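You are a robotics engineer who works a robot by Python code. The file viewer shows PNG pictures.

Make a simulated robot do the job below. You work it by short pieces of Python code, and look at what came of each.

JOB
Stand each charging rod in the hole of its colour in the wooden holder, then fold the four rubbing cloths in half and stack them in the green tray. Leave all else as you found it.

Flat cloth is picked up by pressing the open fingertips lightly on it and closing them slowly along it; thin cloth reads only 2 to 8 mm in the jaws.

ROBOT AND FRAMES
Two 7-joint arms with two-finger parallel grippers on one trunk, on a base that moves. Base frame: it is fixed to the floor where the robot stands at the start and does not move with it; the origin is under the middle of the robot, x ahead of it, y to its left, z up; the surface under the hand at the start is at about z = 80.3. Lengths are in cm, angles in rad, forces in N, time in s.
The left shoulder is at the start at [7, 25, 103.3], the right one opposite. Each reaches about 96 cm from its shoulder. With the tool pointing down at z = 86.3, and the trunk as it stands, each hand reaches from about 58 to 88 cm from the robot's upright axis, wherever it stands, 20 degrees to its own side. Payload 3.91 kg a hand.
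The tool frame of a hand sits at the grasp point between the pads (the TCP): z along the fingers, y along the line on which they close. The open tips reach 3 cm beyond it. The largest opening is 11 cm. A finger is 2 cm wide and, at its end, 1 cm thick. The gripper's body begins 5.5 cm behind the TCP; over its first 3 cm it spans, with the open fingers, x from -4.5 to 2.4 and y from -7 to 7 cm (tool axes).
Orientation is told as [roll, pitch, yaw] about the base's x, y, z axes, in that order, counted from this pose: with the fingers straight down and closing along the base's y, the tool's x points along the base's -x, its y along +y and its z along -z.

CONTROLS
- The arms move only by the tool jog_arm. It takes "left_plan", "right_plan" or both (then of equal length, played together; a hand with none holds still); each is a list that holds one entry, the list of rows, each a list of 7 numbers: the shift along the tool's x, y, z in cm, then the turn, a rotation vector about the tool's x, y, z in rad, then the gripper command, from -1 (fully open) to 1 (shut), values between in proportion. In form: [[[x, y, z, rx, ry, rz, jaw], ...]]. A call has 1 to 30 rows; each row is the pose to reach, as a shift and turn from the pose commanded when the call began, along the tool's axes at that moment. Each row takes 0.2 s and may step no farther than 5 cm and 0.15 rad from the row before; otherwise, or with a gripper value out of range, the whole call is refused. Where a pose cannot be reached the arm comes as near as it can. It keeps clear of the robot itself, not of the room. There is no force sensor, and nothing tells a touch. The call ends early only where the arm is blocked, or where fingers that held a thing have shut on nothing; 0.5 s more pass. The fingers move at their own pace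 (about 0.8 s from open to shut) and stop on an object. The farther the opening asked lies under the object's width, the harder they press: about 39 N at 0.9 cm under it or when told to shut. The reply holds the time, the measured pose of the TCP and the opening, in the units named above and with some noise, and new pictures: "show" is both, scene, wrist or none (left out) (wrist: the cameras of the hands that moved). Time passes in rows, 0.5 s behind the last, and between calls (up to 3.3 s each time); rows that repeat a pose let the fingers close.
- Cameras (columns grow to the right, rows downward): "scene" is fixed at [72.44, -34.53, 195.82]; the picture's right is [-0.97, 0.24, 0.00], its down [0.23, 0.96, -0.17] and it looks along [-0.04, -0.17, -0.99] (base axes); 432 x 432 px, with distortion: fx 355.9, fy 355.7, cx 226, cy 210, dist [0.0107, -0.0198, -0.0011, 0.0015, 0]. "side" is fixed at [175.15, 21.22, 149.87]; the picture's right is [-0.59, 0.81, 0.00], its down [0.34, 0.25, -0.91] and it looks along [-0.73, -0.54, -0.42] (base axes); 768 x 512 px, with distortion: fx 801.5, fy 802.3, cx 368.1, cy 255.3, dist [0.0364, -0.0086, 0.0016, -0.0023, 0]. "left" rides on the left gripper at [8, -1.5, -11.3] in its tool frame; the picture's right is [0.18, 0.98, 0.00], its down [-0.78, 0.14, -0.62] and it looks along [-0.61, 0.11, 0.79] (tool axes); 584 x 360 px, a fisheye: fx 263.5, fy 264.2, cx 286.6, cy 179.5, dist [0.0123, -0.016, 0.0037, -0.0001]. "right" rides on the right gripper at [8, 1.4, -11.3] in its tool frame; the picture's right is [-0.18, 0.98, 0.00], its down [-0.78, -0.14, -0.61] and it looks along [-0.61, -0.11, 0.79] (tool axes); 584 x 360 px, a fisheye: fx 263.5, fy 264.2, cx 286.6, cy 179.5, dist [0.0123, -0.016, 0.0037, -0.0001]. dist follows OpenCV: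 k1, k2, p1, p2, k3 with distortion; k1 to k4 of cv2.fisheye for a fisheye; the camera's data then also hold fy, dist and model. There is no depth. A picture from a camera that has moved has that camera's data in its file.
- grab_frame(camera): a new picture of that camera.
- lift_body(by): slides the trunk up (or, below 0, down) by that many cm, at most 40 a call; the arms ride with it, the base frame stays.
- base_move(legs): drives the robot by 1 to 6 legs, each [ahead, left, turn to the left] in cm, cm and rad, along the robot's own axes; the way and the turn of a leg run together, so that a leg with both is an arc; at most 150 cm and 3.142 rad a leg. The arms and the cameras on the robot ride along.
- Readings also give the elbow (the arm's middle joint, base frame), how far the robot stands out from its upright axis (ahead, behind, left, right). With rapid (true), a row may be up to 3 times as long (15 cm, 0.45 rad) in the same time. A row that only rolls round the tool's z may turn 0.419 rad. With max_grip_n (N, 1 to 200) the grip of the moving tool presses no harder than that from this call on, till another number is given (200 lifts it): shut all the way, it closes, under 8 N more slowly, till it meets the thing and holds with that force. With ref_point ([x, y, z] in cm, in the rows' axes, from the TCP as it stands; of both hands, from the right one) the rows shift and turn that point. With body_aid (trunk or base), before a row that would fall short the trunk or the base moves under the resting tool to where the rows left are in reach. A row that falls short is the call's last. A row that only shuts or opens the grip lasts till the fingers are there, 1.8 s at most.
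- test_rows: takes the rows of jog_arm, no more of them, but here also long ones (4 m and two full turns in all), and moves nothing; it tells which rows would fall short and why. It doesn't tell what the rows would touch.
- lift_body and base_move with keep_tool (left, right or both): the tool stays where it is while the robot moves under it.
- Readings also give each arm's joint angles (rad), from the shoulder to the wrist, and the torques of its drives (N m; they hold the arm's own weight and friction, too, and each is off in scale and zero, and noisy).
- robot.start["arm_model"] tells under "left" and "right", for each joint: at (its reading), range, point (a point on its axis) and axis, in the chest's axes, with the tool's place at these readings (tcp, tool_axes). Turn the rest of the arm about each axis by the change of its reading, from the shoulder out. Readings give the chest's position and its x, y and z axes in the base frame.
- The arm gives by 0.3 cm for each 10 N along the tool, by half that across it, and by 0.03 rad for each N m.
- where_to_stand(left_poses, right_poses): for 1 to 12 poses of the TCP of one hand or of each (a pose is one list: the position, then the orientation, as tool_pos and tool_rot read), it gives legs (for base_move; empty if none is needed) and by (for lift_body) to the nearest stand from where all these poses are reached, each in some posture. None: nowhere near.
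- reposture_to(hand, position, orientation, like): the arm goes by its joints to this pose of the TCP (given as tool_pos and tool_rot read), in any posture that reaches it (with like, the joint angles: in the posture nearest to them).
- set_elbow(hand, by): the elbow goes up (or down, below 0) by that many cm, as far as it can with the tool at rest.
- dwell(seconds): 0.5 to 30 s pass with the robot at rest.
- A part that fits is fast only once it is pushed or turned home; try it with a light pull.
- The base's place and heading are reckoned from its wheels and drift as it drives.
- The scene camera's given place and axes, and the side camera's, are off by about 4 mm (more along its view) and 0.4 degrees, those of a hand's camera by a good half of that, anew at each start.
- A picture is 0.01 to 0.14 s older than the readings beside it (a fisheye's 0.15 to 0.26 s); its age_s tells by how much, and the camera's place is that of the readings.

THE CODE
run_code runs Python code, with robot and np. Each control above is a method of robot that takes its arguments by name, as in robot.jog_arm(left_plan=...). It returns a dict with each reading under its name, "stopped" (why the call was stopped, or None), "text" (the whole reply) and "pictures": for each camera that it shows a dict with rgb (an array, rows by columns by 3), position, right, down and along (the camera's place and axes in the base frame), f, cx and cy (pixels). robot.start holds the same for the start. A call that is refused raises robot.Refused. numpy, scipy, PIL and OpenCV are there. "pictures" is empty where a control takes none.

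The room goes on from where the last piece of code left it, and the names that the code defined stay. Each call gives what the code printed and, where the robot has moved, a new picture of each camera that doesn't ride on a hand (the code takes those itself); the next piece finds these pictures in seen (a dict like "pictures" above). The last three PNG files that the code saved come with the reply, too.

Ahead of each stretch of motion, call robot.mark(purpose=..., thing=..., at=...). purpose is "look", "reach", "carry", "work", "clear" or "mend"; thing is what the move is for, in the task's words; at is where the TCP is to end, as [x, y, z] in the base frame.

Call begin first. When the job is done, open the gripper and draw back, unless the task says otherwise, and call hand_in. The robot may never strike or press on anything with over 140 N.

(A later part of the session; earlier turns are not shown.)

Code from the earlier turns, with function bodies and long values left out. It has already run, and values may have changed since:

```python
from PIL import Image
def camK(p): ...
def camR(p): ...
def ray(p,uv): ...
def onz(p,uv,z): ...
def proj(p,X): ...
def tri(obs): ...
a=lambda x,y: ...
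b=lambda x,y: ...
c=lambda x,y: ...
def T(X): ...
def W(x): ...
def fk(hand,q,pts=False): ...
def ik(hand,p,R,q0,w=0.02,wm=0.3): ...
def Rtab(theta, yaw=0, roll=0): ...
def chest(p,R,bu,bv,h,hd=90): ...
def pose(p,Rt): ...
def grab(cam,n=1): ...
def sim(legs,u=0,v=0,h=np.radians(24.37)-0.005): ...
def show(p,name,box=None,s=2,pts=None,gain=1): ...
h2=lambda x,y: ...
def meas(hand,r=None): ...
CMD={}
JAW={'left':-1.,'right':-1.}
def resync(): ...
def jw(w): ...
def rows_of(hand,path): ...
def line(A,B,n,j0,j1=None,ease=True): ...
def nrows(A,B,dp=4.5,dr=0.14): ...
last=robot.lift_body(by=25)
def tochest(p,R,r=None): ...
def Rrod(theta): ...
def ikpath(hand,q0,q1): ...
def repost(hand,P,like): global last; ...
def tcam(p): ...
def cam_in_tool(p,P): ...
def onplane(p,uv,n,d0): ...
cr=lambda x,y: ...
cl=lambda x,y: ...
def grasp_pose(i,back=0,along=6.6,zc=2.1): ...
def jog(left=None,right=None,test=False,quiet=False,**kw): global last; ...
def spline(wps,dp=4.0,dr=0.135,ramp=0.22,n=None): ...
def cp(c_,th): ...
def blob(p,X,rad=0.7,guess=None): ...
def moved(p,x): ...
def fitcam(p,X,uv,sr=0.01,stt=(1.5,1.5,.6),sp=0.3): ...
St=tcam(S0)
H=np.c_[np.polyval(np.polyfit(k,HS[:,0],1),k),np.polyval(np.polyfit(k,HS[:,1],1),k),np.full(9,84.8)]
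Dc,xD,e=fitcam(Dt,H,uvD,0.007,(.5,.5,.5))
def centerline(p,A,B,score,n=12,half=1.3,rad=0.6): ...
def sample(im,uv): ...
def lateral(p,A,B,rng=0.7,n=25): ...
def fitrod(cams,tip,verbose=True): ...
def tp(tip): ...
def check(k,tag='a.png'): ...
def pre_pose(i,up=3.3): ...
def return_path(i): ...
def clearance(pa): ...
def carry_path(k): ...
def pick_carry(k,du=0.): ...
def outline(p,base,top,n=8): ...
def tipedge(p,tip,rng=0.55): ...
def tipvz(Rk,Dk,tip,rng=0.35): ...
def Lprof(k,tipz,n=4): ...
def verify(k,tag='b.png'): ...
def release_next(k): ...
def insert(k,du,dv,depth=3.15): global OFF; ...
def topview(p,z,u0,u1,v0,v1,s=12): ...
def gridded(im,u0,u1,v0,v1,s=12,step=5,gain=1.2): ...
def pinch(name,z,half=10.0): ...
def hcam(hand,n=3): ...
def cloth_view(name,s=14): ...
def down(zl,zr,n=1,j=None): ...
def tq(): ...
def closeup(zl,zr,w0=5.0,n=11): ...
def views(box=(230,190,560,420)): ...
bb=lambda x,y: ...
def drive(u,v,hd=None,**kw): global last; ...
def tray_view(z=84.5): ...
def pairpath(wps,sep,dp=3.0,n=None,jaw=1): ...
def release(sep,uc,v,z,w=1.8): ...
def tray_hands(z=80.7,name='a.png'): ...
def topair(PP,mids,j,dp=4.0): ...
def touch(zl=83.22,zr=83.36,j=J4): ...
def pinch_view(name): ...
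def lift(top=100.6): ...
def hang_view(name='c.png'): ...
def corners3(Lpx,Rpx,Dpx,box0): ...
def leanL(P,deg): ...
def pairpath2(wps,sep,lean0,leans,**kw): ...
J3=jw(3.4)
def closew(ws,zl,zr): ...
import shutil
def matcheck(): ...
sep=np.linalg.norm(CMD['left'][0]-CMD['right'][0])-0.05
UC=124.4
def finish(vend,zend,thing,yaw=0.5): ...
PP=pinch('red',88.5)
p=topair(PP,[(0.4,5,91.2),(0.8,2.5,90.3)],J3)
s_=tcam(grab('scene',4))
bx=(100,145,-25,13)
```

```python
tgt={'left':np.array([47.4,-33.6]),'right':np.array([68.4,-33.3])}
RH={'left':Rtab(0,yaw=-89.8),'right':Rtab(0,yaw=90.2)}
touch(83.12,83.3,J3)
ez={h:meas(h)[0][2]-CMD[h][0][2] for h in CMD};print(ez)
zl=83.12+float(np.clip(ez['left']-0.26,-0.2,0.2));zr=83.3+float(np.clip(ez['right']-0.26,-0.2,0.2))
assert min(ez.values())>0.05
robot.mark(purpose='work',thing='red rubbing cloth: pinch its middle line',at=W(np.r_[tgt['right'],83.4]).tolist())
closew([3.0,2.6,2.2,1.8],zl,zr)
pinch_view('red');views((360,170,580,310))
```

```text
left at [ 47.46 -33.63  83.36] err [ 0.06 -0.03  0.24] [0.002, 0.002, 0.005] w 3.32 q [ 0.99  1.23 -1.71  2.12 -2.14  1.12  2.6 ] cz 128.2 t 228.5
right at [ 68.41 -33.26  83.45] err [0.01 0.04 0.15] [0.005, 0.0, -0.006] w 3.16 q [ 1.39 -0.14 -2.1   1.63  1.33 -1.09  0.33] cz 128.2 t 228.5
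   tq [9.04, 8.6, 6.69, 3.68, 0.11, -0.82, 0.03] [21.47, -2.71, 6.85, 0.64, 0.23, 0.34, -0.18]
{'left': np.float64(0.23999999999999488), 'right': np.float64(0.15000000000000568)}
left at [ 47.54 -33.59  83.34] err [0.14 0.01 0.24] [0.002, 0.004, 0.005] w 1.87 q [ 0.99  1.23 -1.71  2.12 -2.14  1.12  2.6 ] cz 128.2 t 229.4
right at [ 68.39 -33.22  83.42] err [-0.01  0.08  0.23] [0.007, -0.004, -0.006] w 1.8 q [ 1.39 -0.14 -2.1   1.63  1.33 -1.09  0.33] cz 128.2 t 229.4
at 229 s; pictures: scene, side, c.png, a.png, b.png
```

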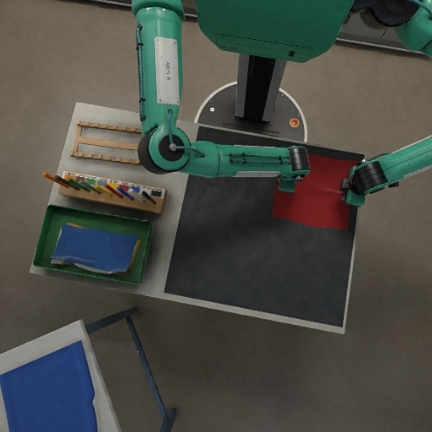

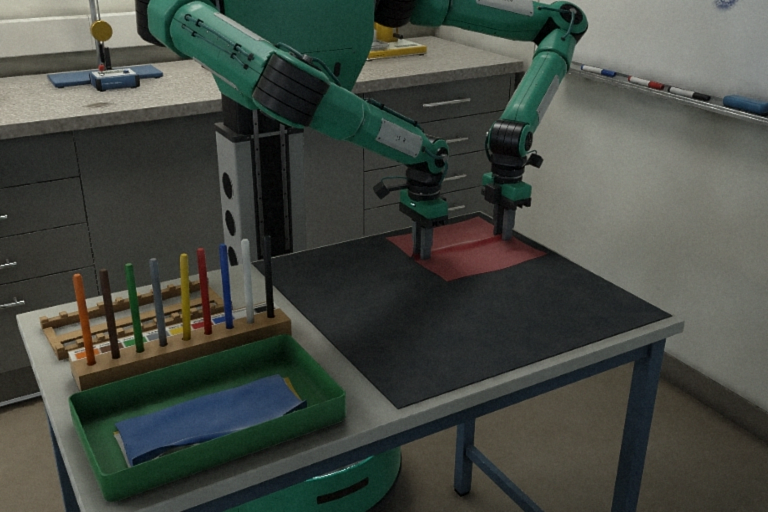

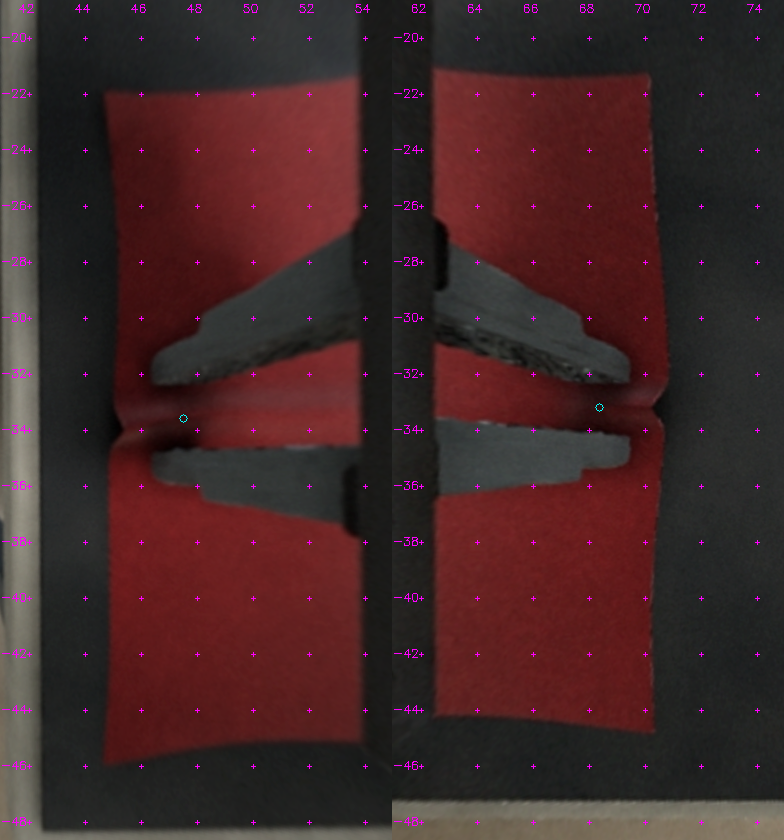

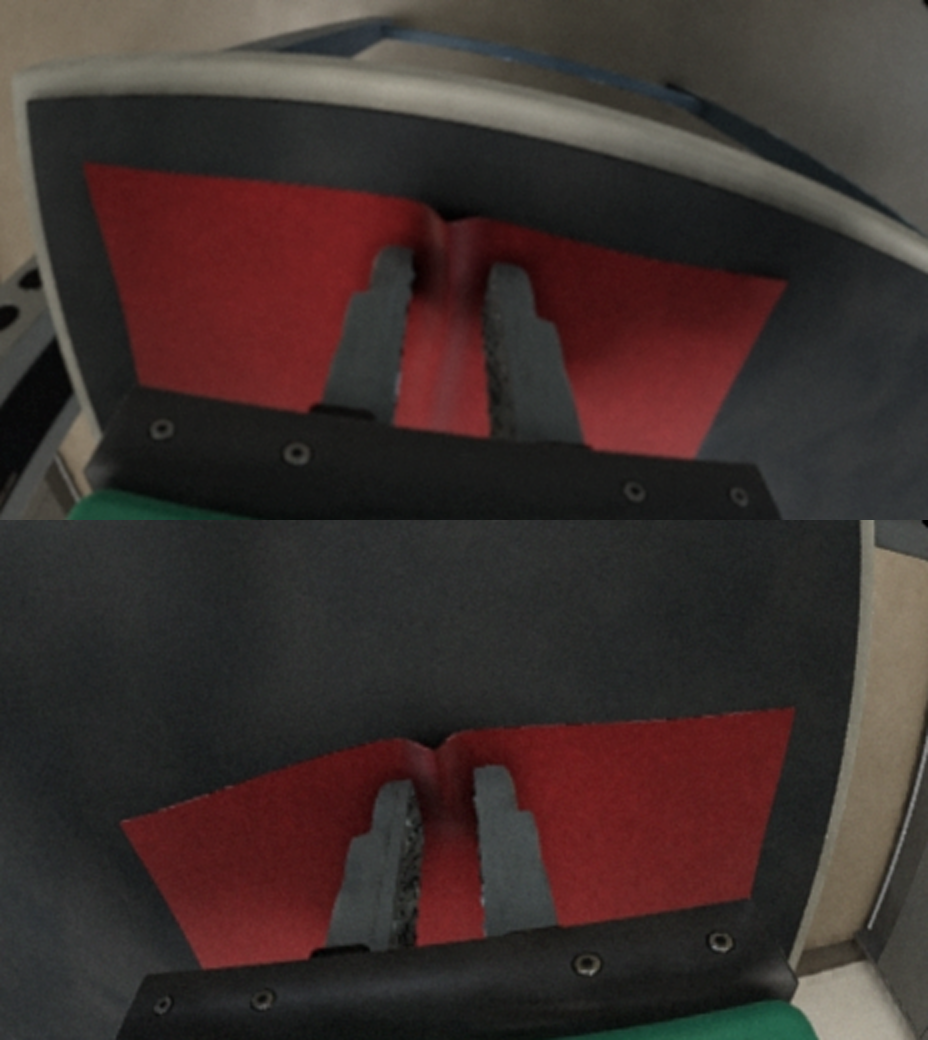

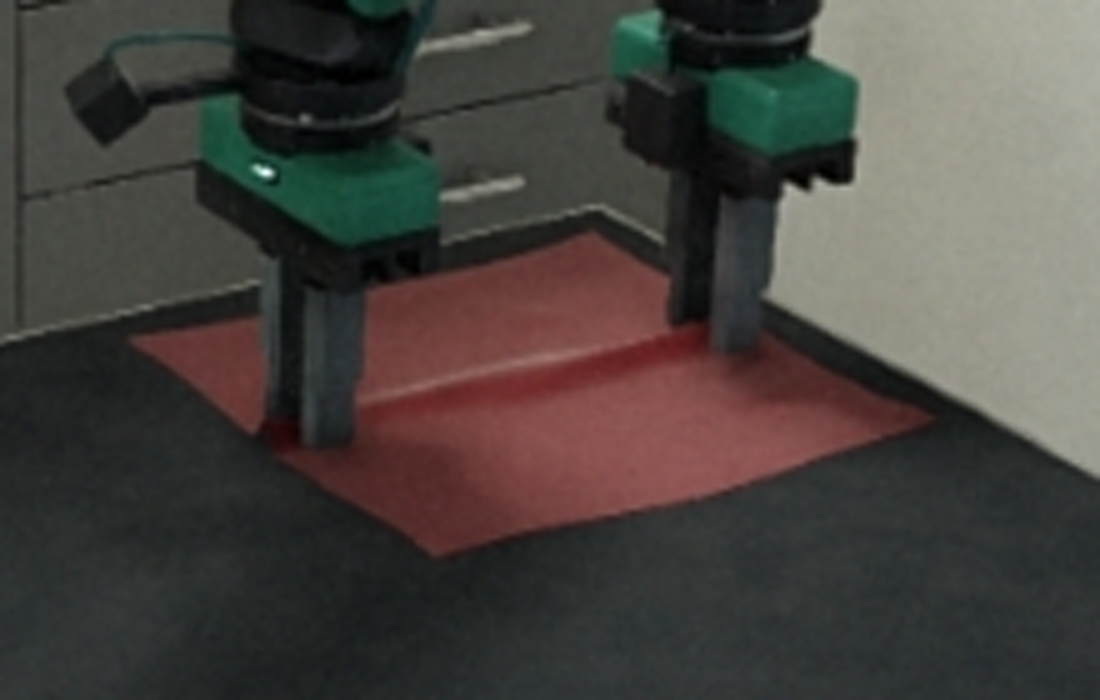

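```python
closew([1.4,1.0,0.5,0,0,0],zl,zr)
assert 0.08<last['left_gripper_width']<0.8 and 0.08<last['right_gripper_width']<0.8
robot.mark(purpose='work',thing='red rubbing cloth: fold in half',at=W(np.r_[tgt['right']+[0,4],101.3]).tolist())
zs=[83.9,85.2,87,89.2,91.6,94,96.4,98.6,100.2,101,101.3];dv=[0,0,0,0,0,0.1,0.5,1.4,2.7,3.7,4.0]
p={'left':[(np.r_[tgt['left']+[0.1,d_],z-0.15],RH['left'],1) for z,d_ in zip(zs,dv)],'right':[(np.r_[tgt['right']+[-0.1,d_],z],RH['right'],1) for z,d_ in zip(zs,dv)]}
t=jog(**p,test=True)['text'];print(t);assert 'every row' in t
jog(**p)
hang_view();views((360,90,620,340))
```

```text
left at [ 47.55 -33.59  83.35] err [0.15 0.01 0.25] [0.004, 0.002, -0.0] w 0.18 q [ 0.99  1.23 -1.71  2.12 -2.14  1.12  2.6 ] cz 128.19 t 231.6
right at [ 68.36 -33.27  83.42] err [-0.04  0.03  0.23] [0.004, -0.002, -0.004] w 0.19 q [ 1.39 -0.14 -2.1   1.63  1.33 -1.09  0.32] cz 128.19 t 231.6
every row is in reach
left at [ 47.58 -29.61 101.07] err [ 0.08 -0.01 -0.08] [0.001, -0.002, -0.0] w 0.18 q [ 1.28  1.31 -1.5   2.25 -1.76  1.45  2.51] cz 128.19 t 234.3
right at [ 68.32 -29.32 101.28] err [ 0.02 -0.02 -0.02] [0.0, 0.0, -0.004] w 0.19 q [ 1.65 -0.04 -1.85  1.75  1.6  -1.28  0.23] cz 128.19 t 234.3
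at 235 s; pictures: scene, side, c.png, a.png, b.png
```

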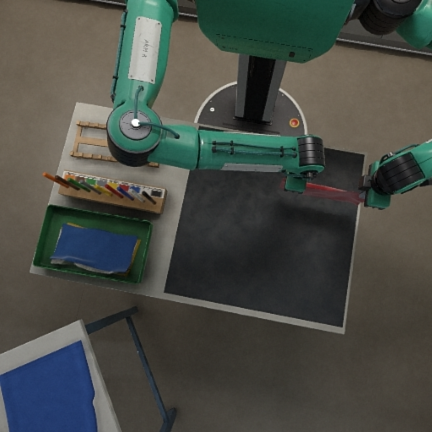

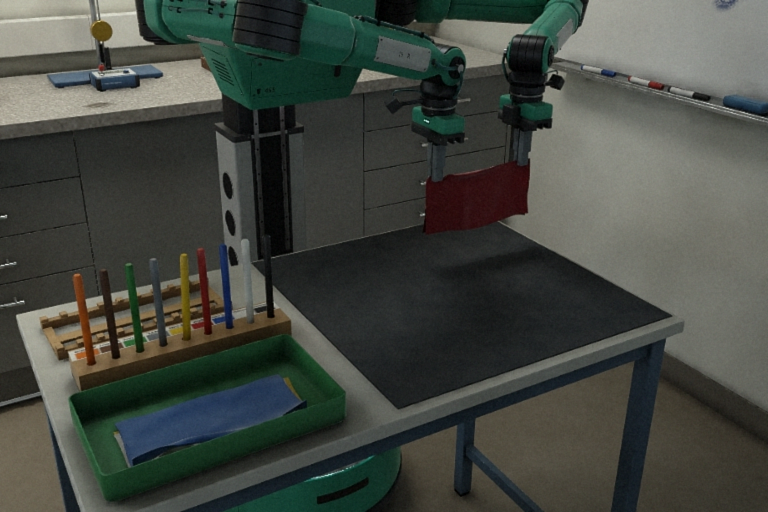

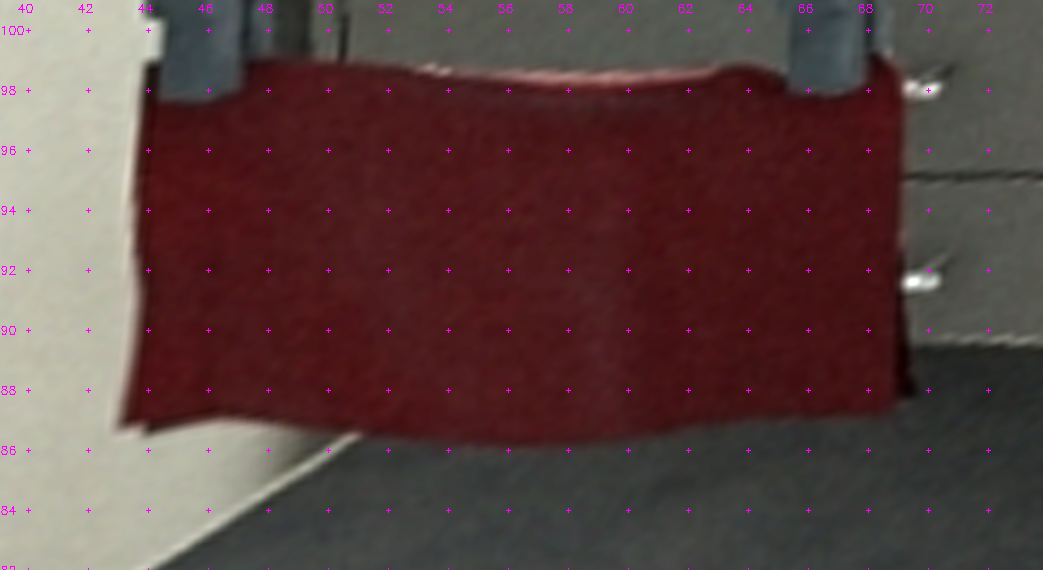

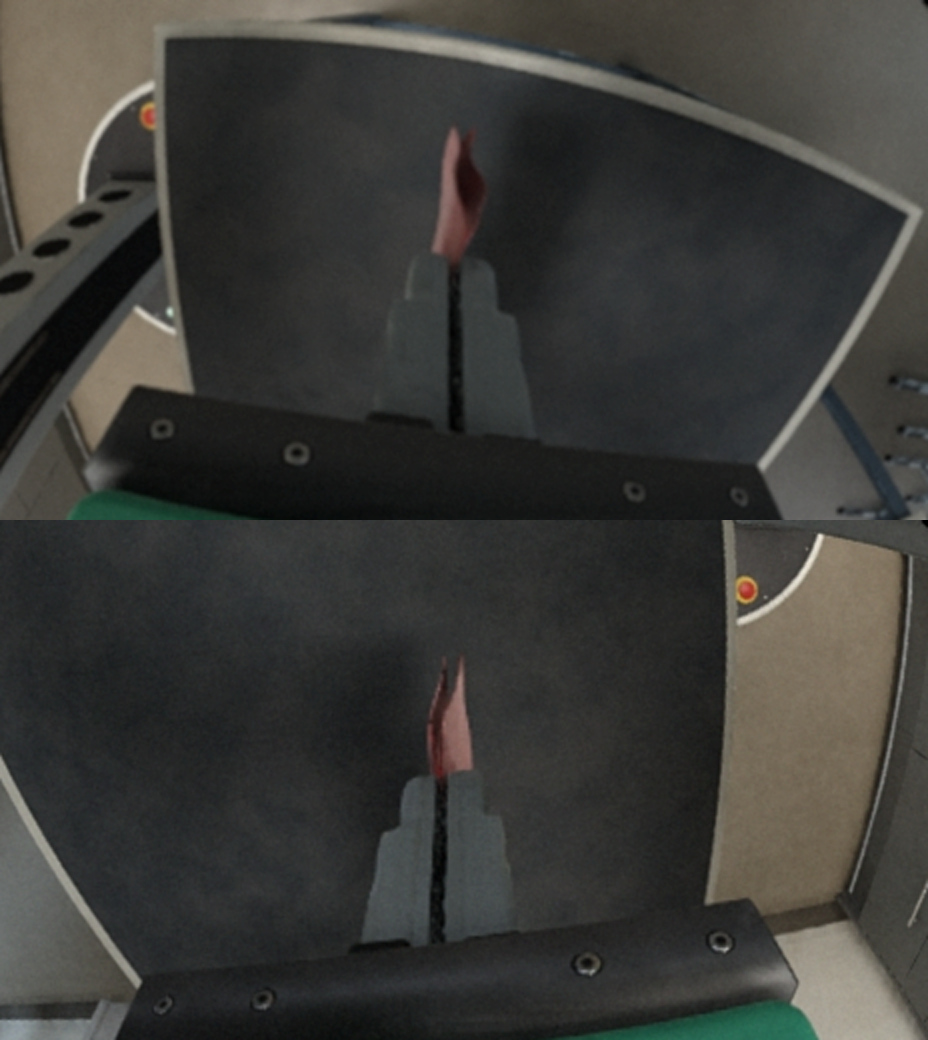

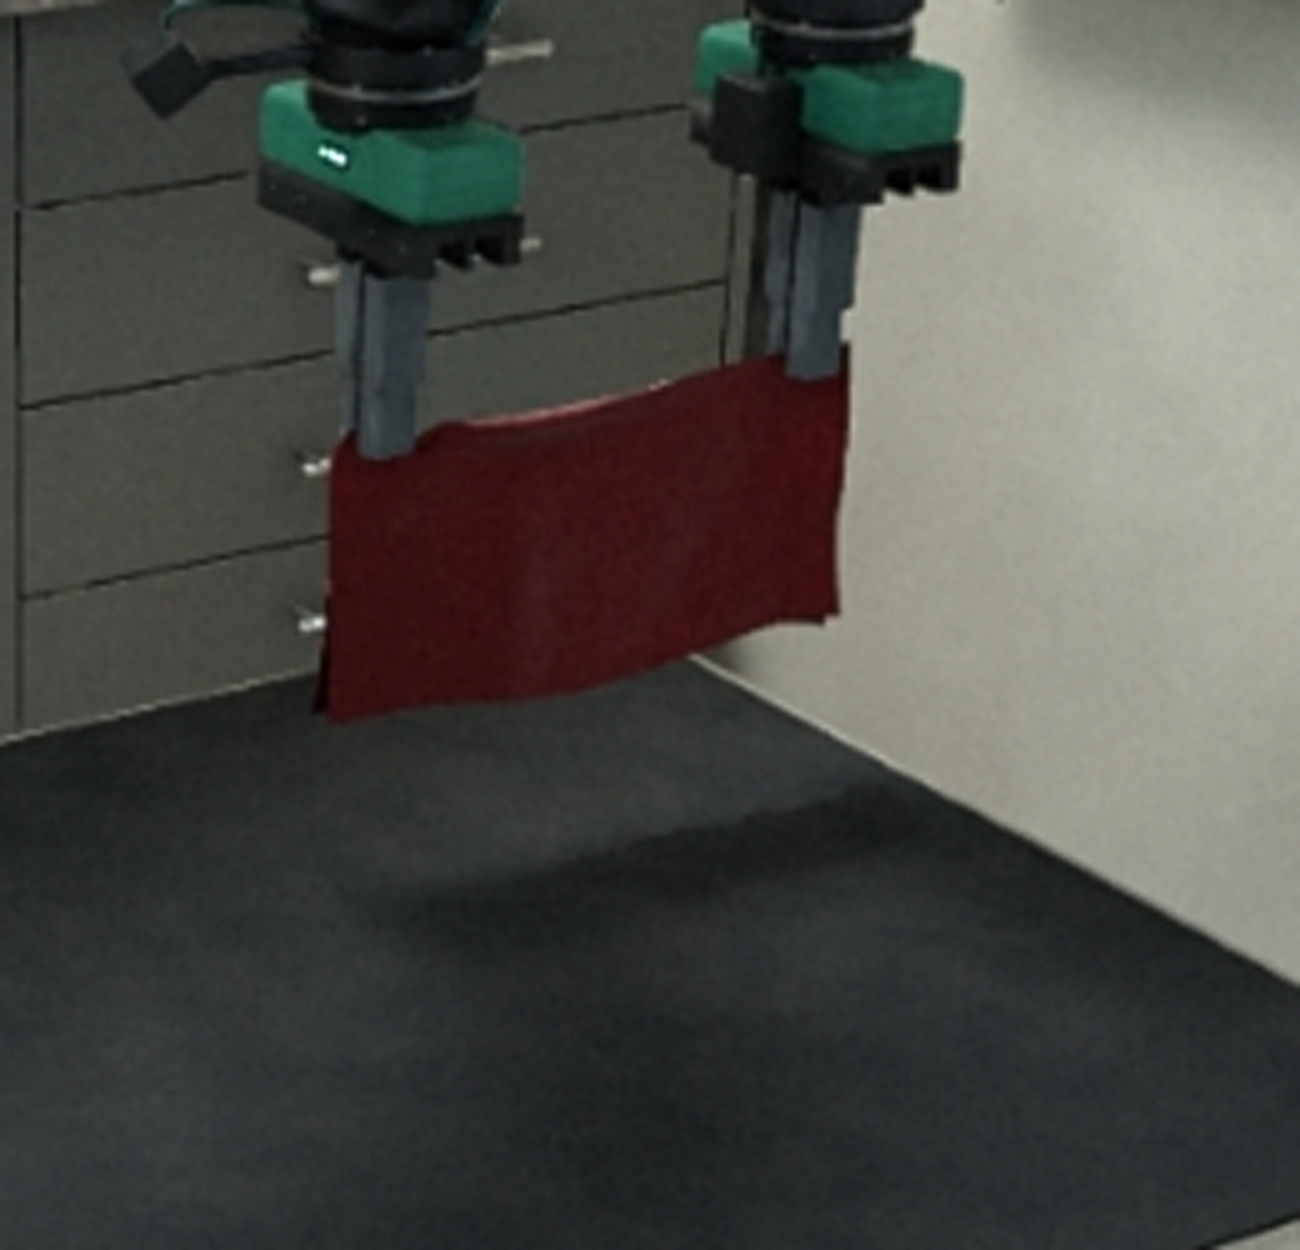

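```python
robot.mark(purpose='carry',thing='red rubbing cloth',at=W([134.8,4.4,86.5]).tolist())
drive(106.0,-63.2);resync()
r_=hcam('right');bx=(88,104,-25,13)
Image.fromarray(gridded(topview(r_,80.5,*bx,s=28),*bx,s=28,step=2,gain=1.5)).save('a.png')
```

```text
leg [  7.89 -23.34   0.  ] base [107.18 -62.65] 91.3 None {} 237.3
   left [ 71.29 -21.23 101.09] 0.18
   right [ 92.09 -20.91 101.3 ] 0.19
at 239 s; pictures: scene, side, a.png
```

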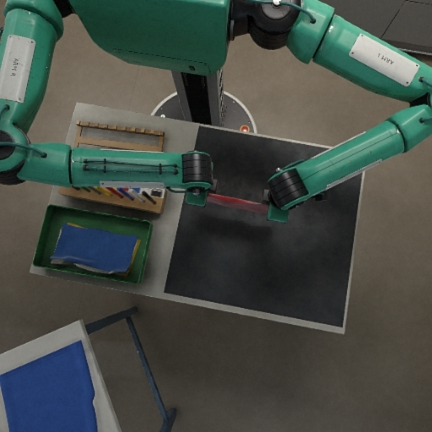

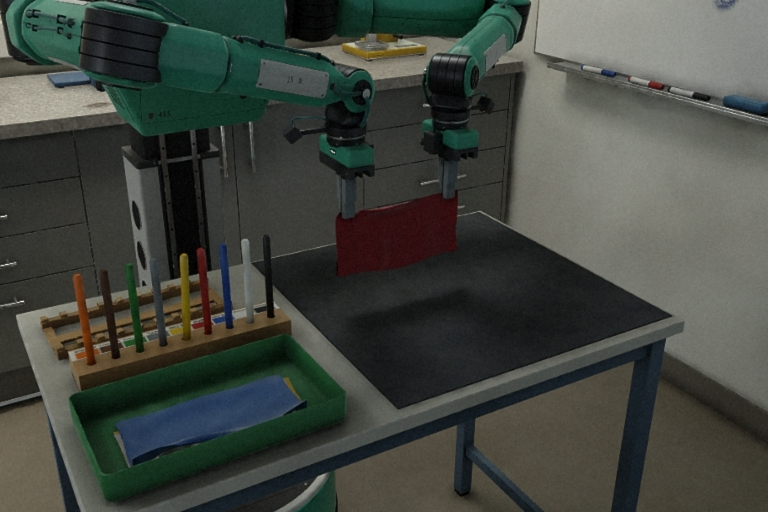

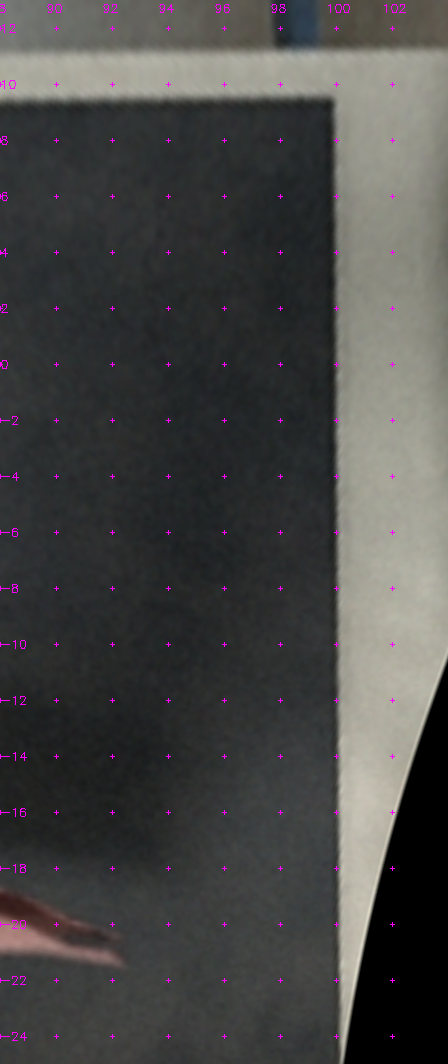

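```python
sep=np.linalg.norm(CMD['left'][0]-CMD['right'][0])-0.03;print(sep)
UC=124.4
p1=pairpath([(85,-13,101.3,0.3),(92.5,-8.3,101.3,0.3),(113,-7.4,101.2,0.4),(UC-1.8,-7.6,100.0,0.5),(UC,-7.6,97.6,0.5),(UC,-7.0,96.0,.5),(UC,-5.5,94.5,.5),(UC,-3.4,92.9,.5)],sep,dp=2.8)
t=jog(**p1,test=True)['text'];print(len(p1['left']),t);assert 'every row' in t
jog(**p1)
views((40,260,380,500))
```

```text
20.71588392910748
23 every row is in reach
left at [114.08  -3.82  92.79] err [ 0.04 -0.08  0.04] [0.002, 0.0, -0.0] w 0.18 q [ 1.27  0.08 -1.58  1.33 -1.86  1.47  2.83] cz 128.08 t 244.3
right at [134.83  -3.32  92.89] err [ 0.08 -0.01 -0.01] [0.002, -0.002, 0.003] w 0.19 q [ 1.59  0.84 -2.03  1.71  1.52 -1.13 -0.68] cz 128.08 t 244.3
at 244 s; pictures: scene, side, a.png, b.png
```

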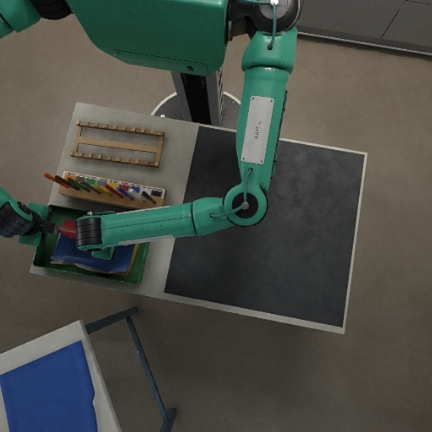

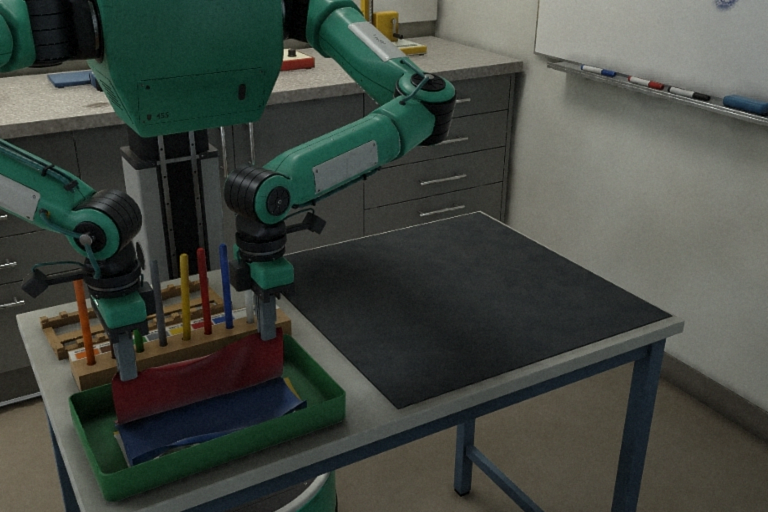

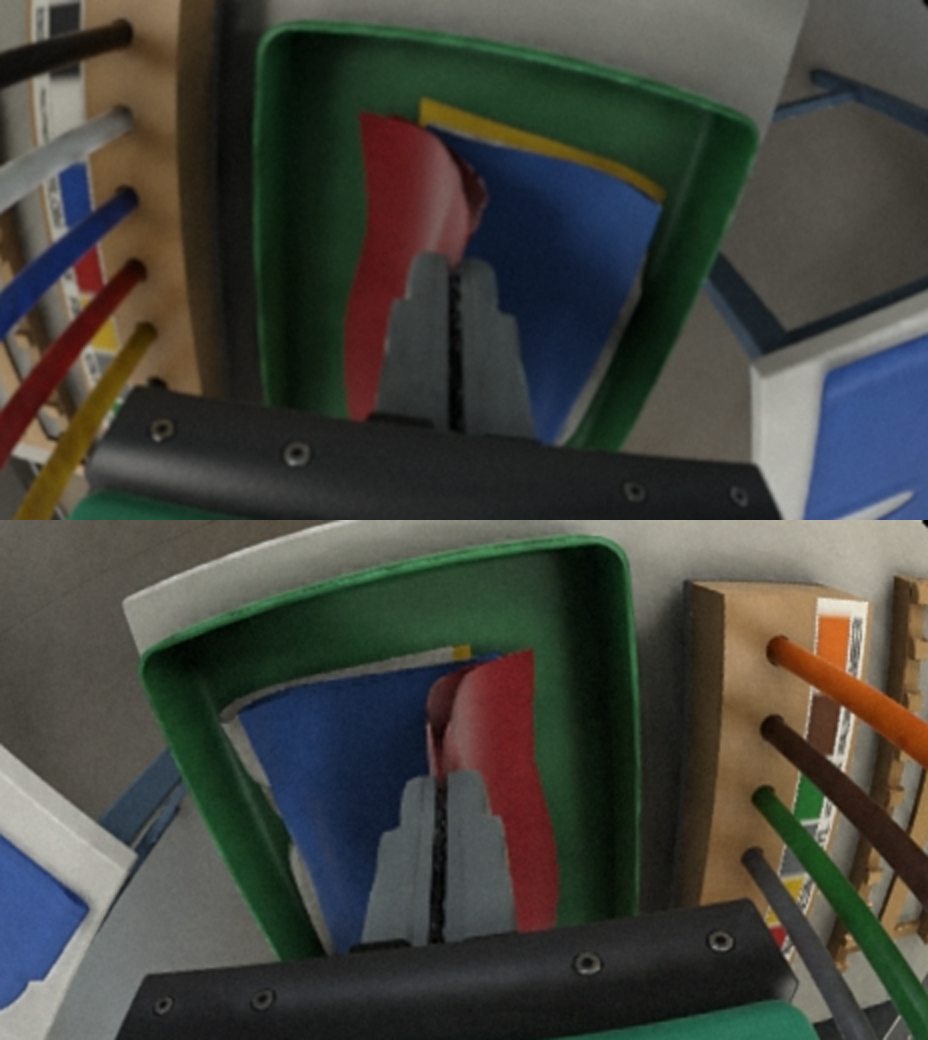

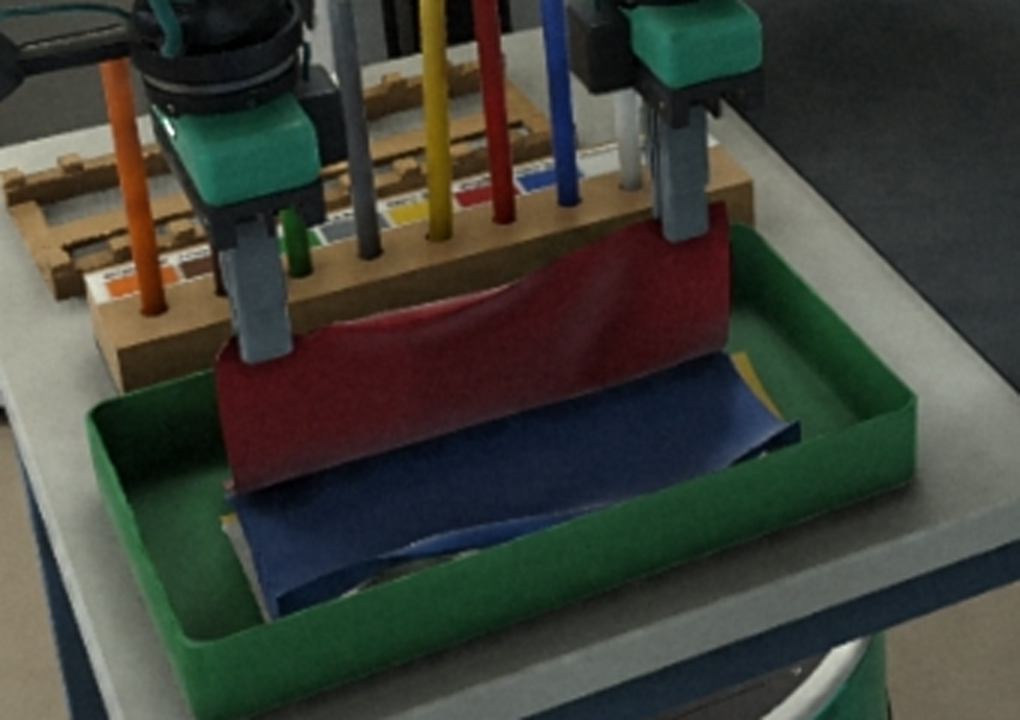

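```python
finish(4.6,86.5,'red rubbing cloth')
views((40,280,380,500));tray_hands(82.0,'c.png')
```

```text
left at [114.12   4.28  86.29] err [ 0.08  0.02 -0.06] [-0.0, 0.002, -0.0] w 0.18 q [ 1.21 -0.07 -1.59  0.86 -1.86  1.35  2.53] cz 128.28 t 246.5
right at [134.78   4.82  86.5 ] err [0.02 0.13 0.  ] [0.0, -0.002, 0.003] w 0.19 q [ 1.45  0.65 -1.99  1.31  1.59 -1.07 -0.88] cz 128.28 t 246.5
left at [113.44   3.28  91.02] err [ 0.1   0.02 -0.03] [-0.0, 0.002, -0.0] w 1.78 q [ 1.27 -0.   -1.57  1.02 -1.84  1.42  2.6 ] cz 128.28 t 248.6
right at [134.17   3.81  91.16] err [ 0.11  0.12 -0.04] [0.0, 0.0, 0.003] w 1.79 q [ 1.52  0.7  -1.97  1.42  1.59 -1.14 -0.83] cz 128.28 t 248.6
at 249 s; pictures: scene, side, a.png, b.png, c.png
```

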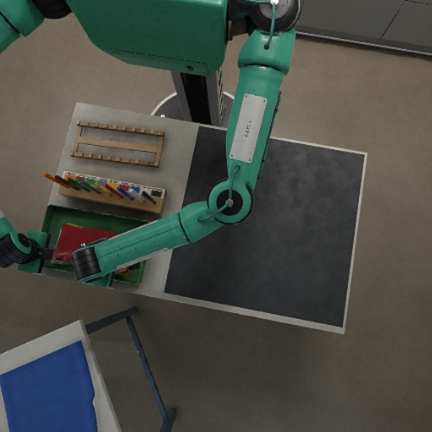

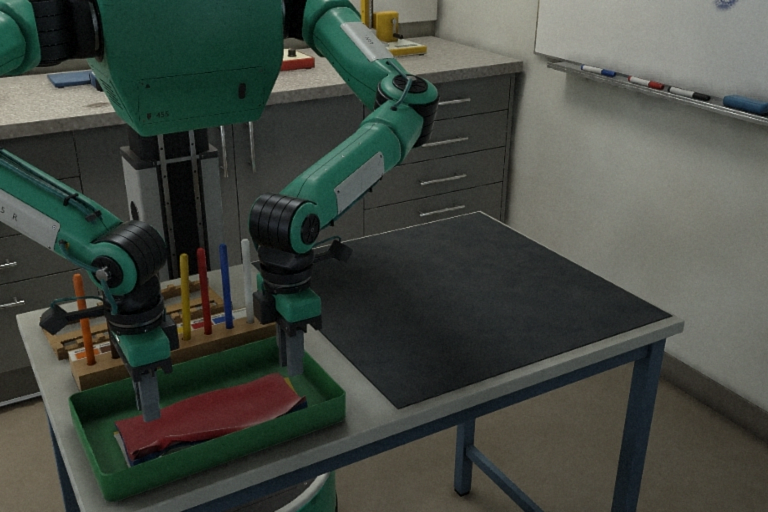

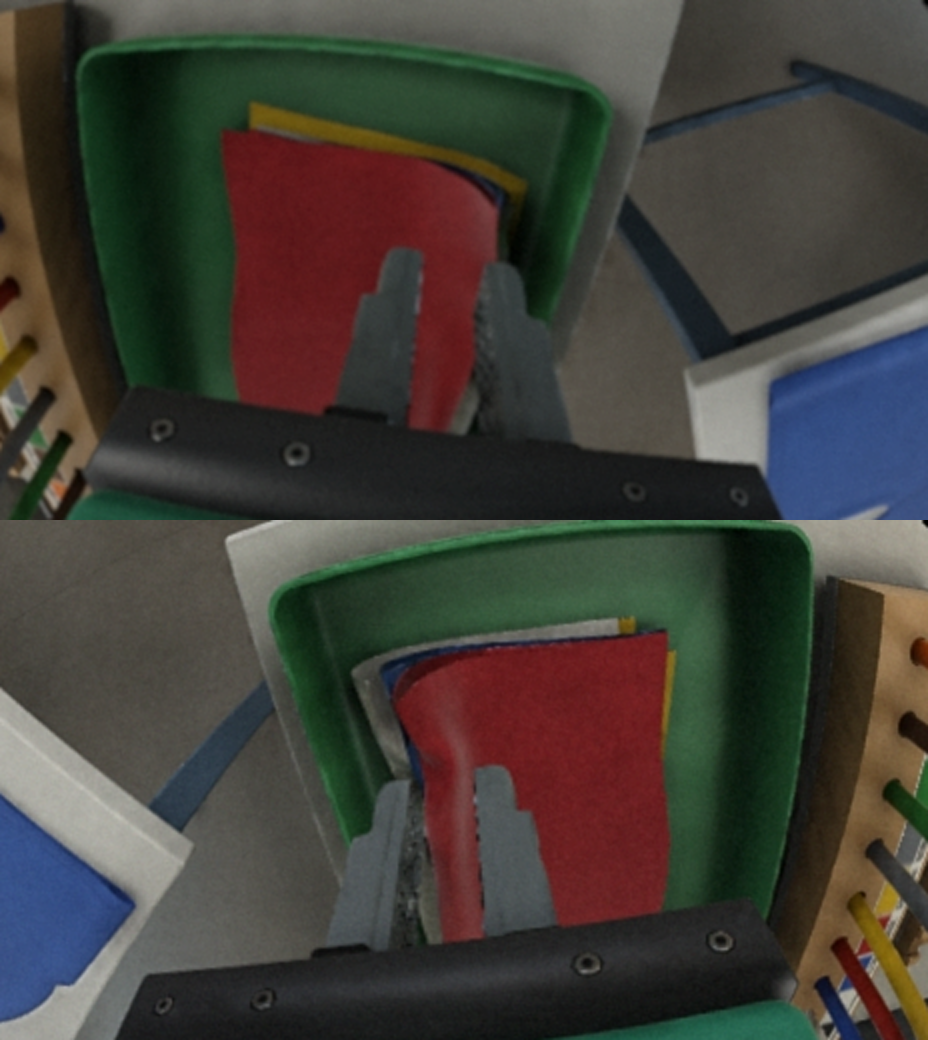

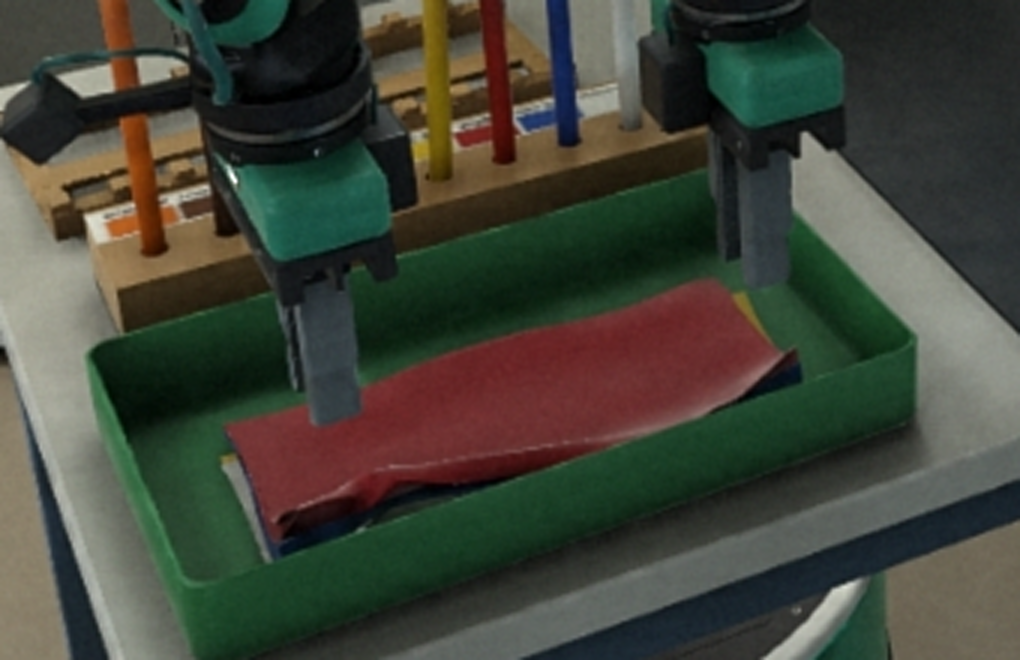

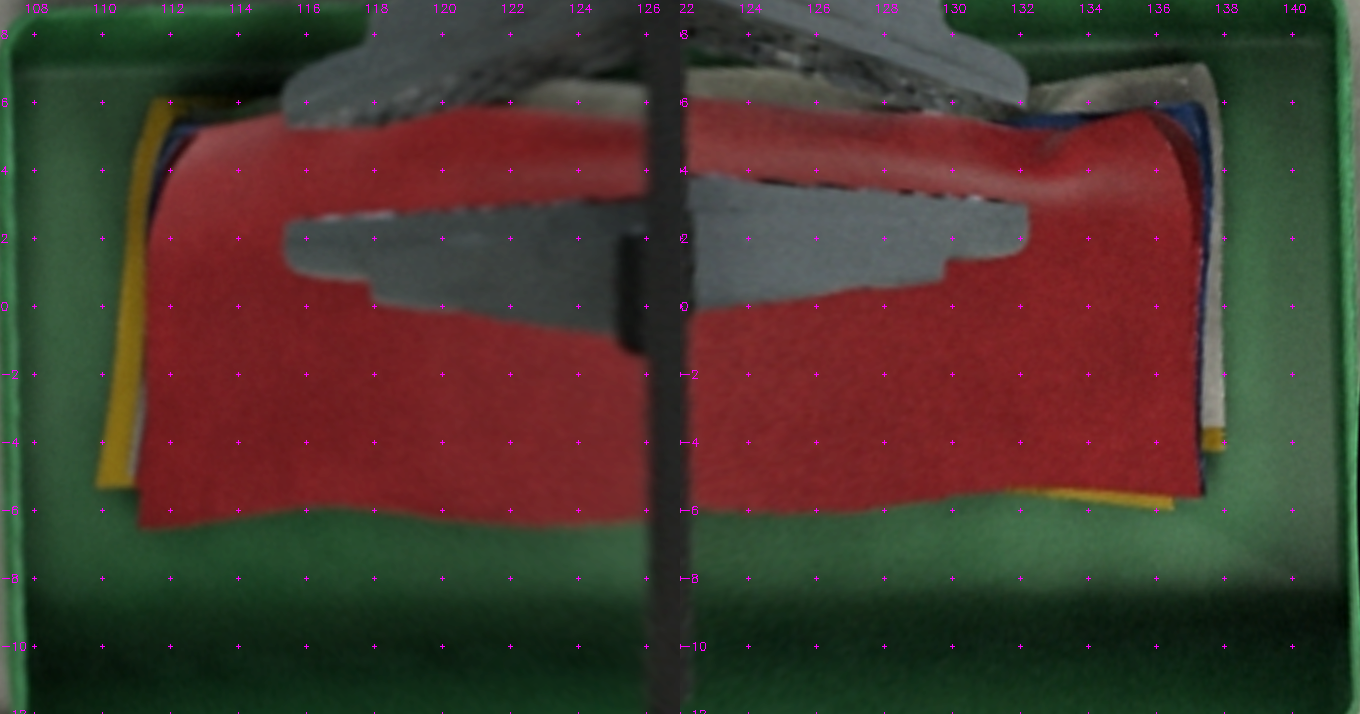

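```python
Dk=moved(tcam(grab('side',6)),xD);Lk=hcam('left');Rk=hcam('right');Sk=tcam(grab('scene',4))
cc=lambda x,y:(60+(x+.5)/2-.5,(y+.5)/2-.5);dd=lambda x,y:(40+(x+.5)/3-.5,280+(y+.5)/3-.5)
for nm,cam,off,px,dp_ in(('red fold L',Lk,[.8,.2],(497,207),(797,350)),('red fold R',Rk,[1.6,.9],(395,180),(281,515)),('red free L',Lk,[.8,.2],(222,131),(712,279)),('red free R',Rk,[1.6,.9],(666,113),(225,424)),('yellow free R',Rk,[1.6,.9],(634,99),(221,459))):
    print(nm,*tri([(cam,cc(*px)),(moved(Dk,np.r_[0,0,0,off,0]),dd(*dp_))]))
q=dict(Dk);q['rgb']=(255*(Dk['rgbf']/255)**0.6).astype(np.uint8)
show(q,'a.png',(100,360,320,480),6)
```

```text
red fold L [112.05   4.74  84.35] [array([-1.1,  1.2]), array([0.8, 0.2])]
red fold R [136.68   5.28  84.28] [array([-0.4, -1.9]), array([ 1. , -0.6])]
red free L [111.41  -6.85  81.44] [array([-1.2,  1.3]), array([0.8, 0.4])]
red free R [137.    -5.67  81.83] [array([0.3, 2.4]), array([-1.4,  0.7])]
yellow free R [137.5   -4.62  80.78] [array([0.2, 1.7]), array([-1. ,  0.5])]
at 249 s; pictures: a.png
```

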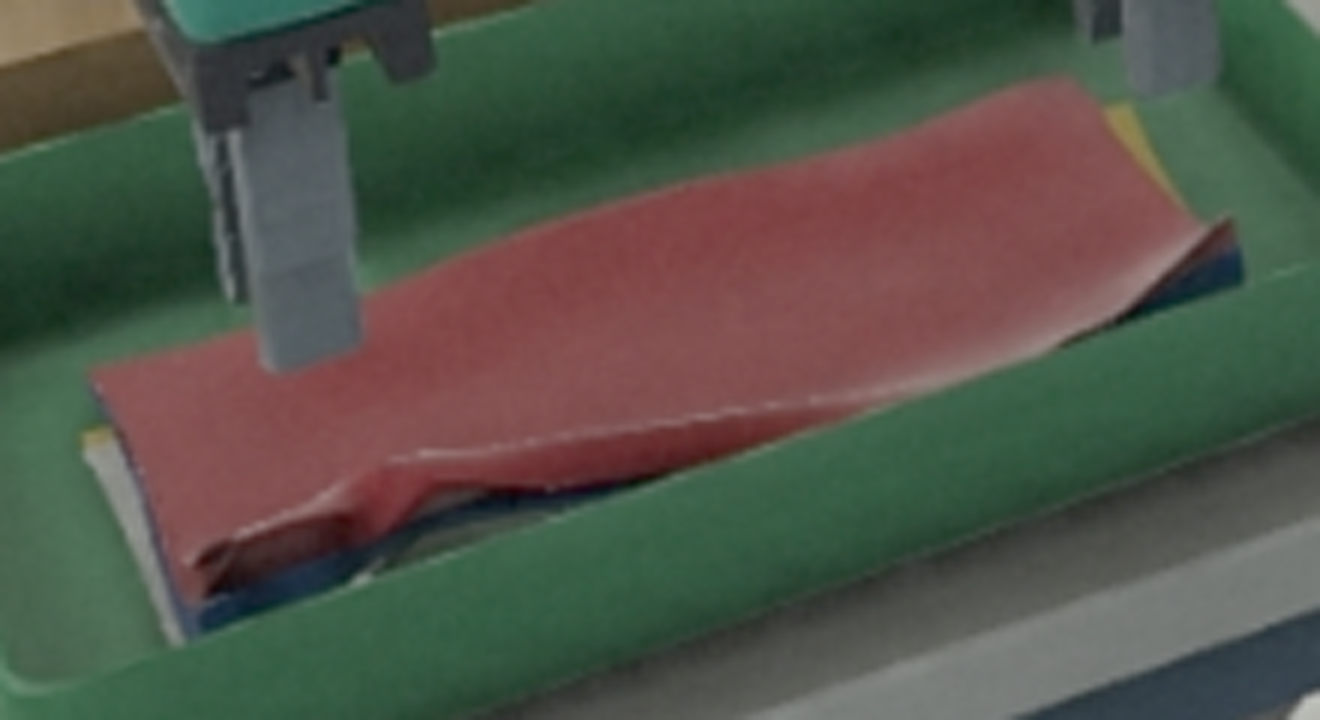

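```python
A=CMD['left'];B=CMD['right']
wl=[(*A,JAW['left']),(np.array([109,1.5,100.]),A[1],0),(np.array([99,-6,108.]),A[1],-1),(np.array([90,-24,111.]),A[1],-1)]
wr=[(*B,JAW['right']),(np.array([134.5,2,100.]),B[1],0),(np.array([135,-6,108.5]),B[1],-1),(np.array([133,-26,111.]),B[1],-1)]
n=max(len(spline(wl)),len(spline(wr)));p={'left':spline(wl,n=n),'right':spline(wr,n=n)}
t=jog(**p,test=True)['text'];print(n,t);print(np.array([q[0] for q in p['right']]).T)
assert 'every row' in t
robot.mark(purpose='clear',thing='hands, away from the tray and rods',at=W([133,-26,111]).tolist())
jog(**p)
Sk=tcam(grab('scene',6));Dk=moved(tcam(grab('side',6)),xD)
bx=(98,148,-50,13);Image.fromarray(np.hstack([gridded(topview(q,82,*bx,s=14),*bx,s=14) for q in(St,Sk)])).save('a.png')
show(Dk,'b.png',(20,215,370,505),4,pts=proj(Dk,np.r_[H,H+[0,0,14.7]]),gain=1.4)
```

```text
14 every row is in reach
[[134.13 134.29 134.46 134.63 134.8  134.94 135.   134.9  134.68 134.36 133.96 133.5  133.16 133.  ]
 [  3.63   3.15   2.28   0.95  -1.01  -3.43  -6.39  -9.61 -12.87 -16.15 -19.43 -22.72 -25.02 -26.  ]
 [ 92.69  95.97  99.17 102.2  104.88 107.14 108.61 109.39 110.01 110.46 110.77 110.94 110.99 111.  ]]
left at [ 90.12 -24.06 111.05] err [ 0.12 -0.06  0.05] [0.002, 0.003, -0.002] w 11.0 q [ 2.29  0.63 -2.29  2.37 -1.32  1.03  3.02] cz 128.26 t 253.4
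right at [133.11 -26.03 110.93] err [ 0.11 -0.03 -0.07] [-0.0, 0.004, 0.001] w 11.0 q [ 1.96  1.19 -1.93  2.49  1.66 -1.46 -0.29] cz 128.26 t 253.4
at 253 s; pictures: scene, side, a.png, b.png
```

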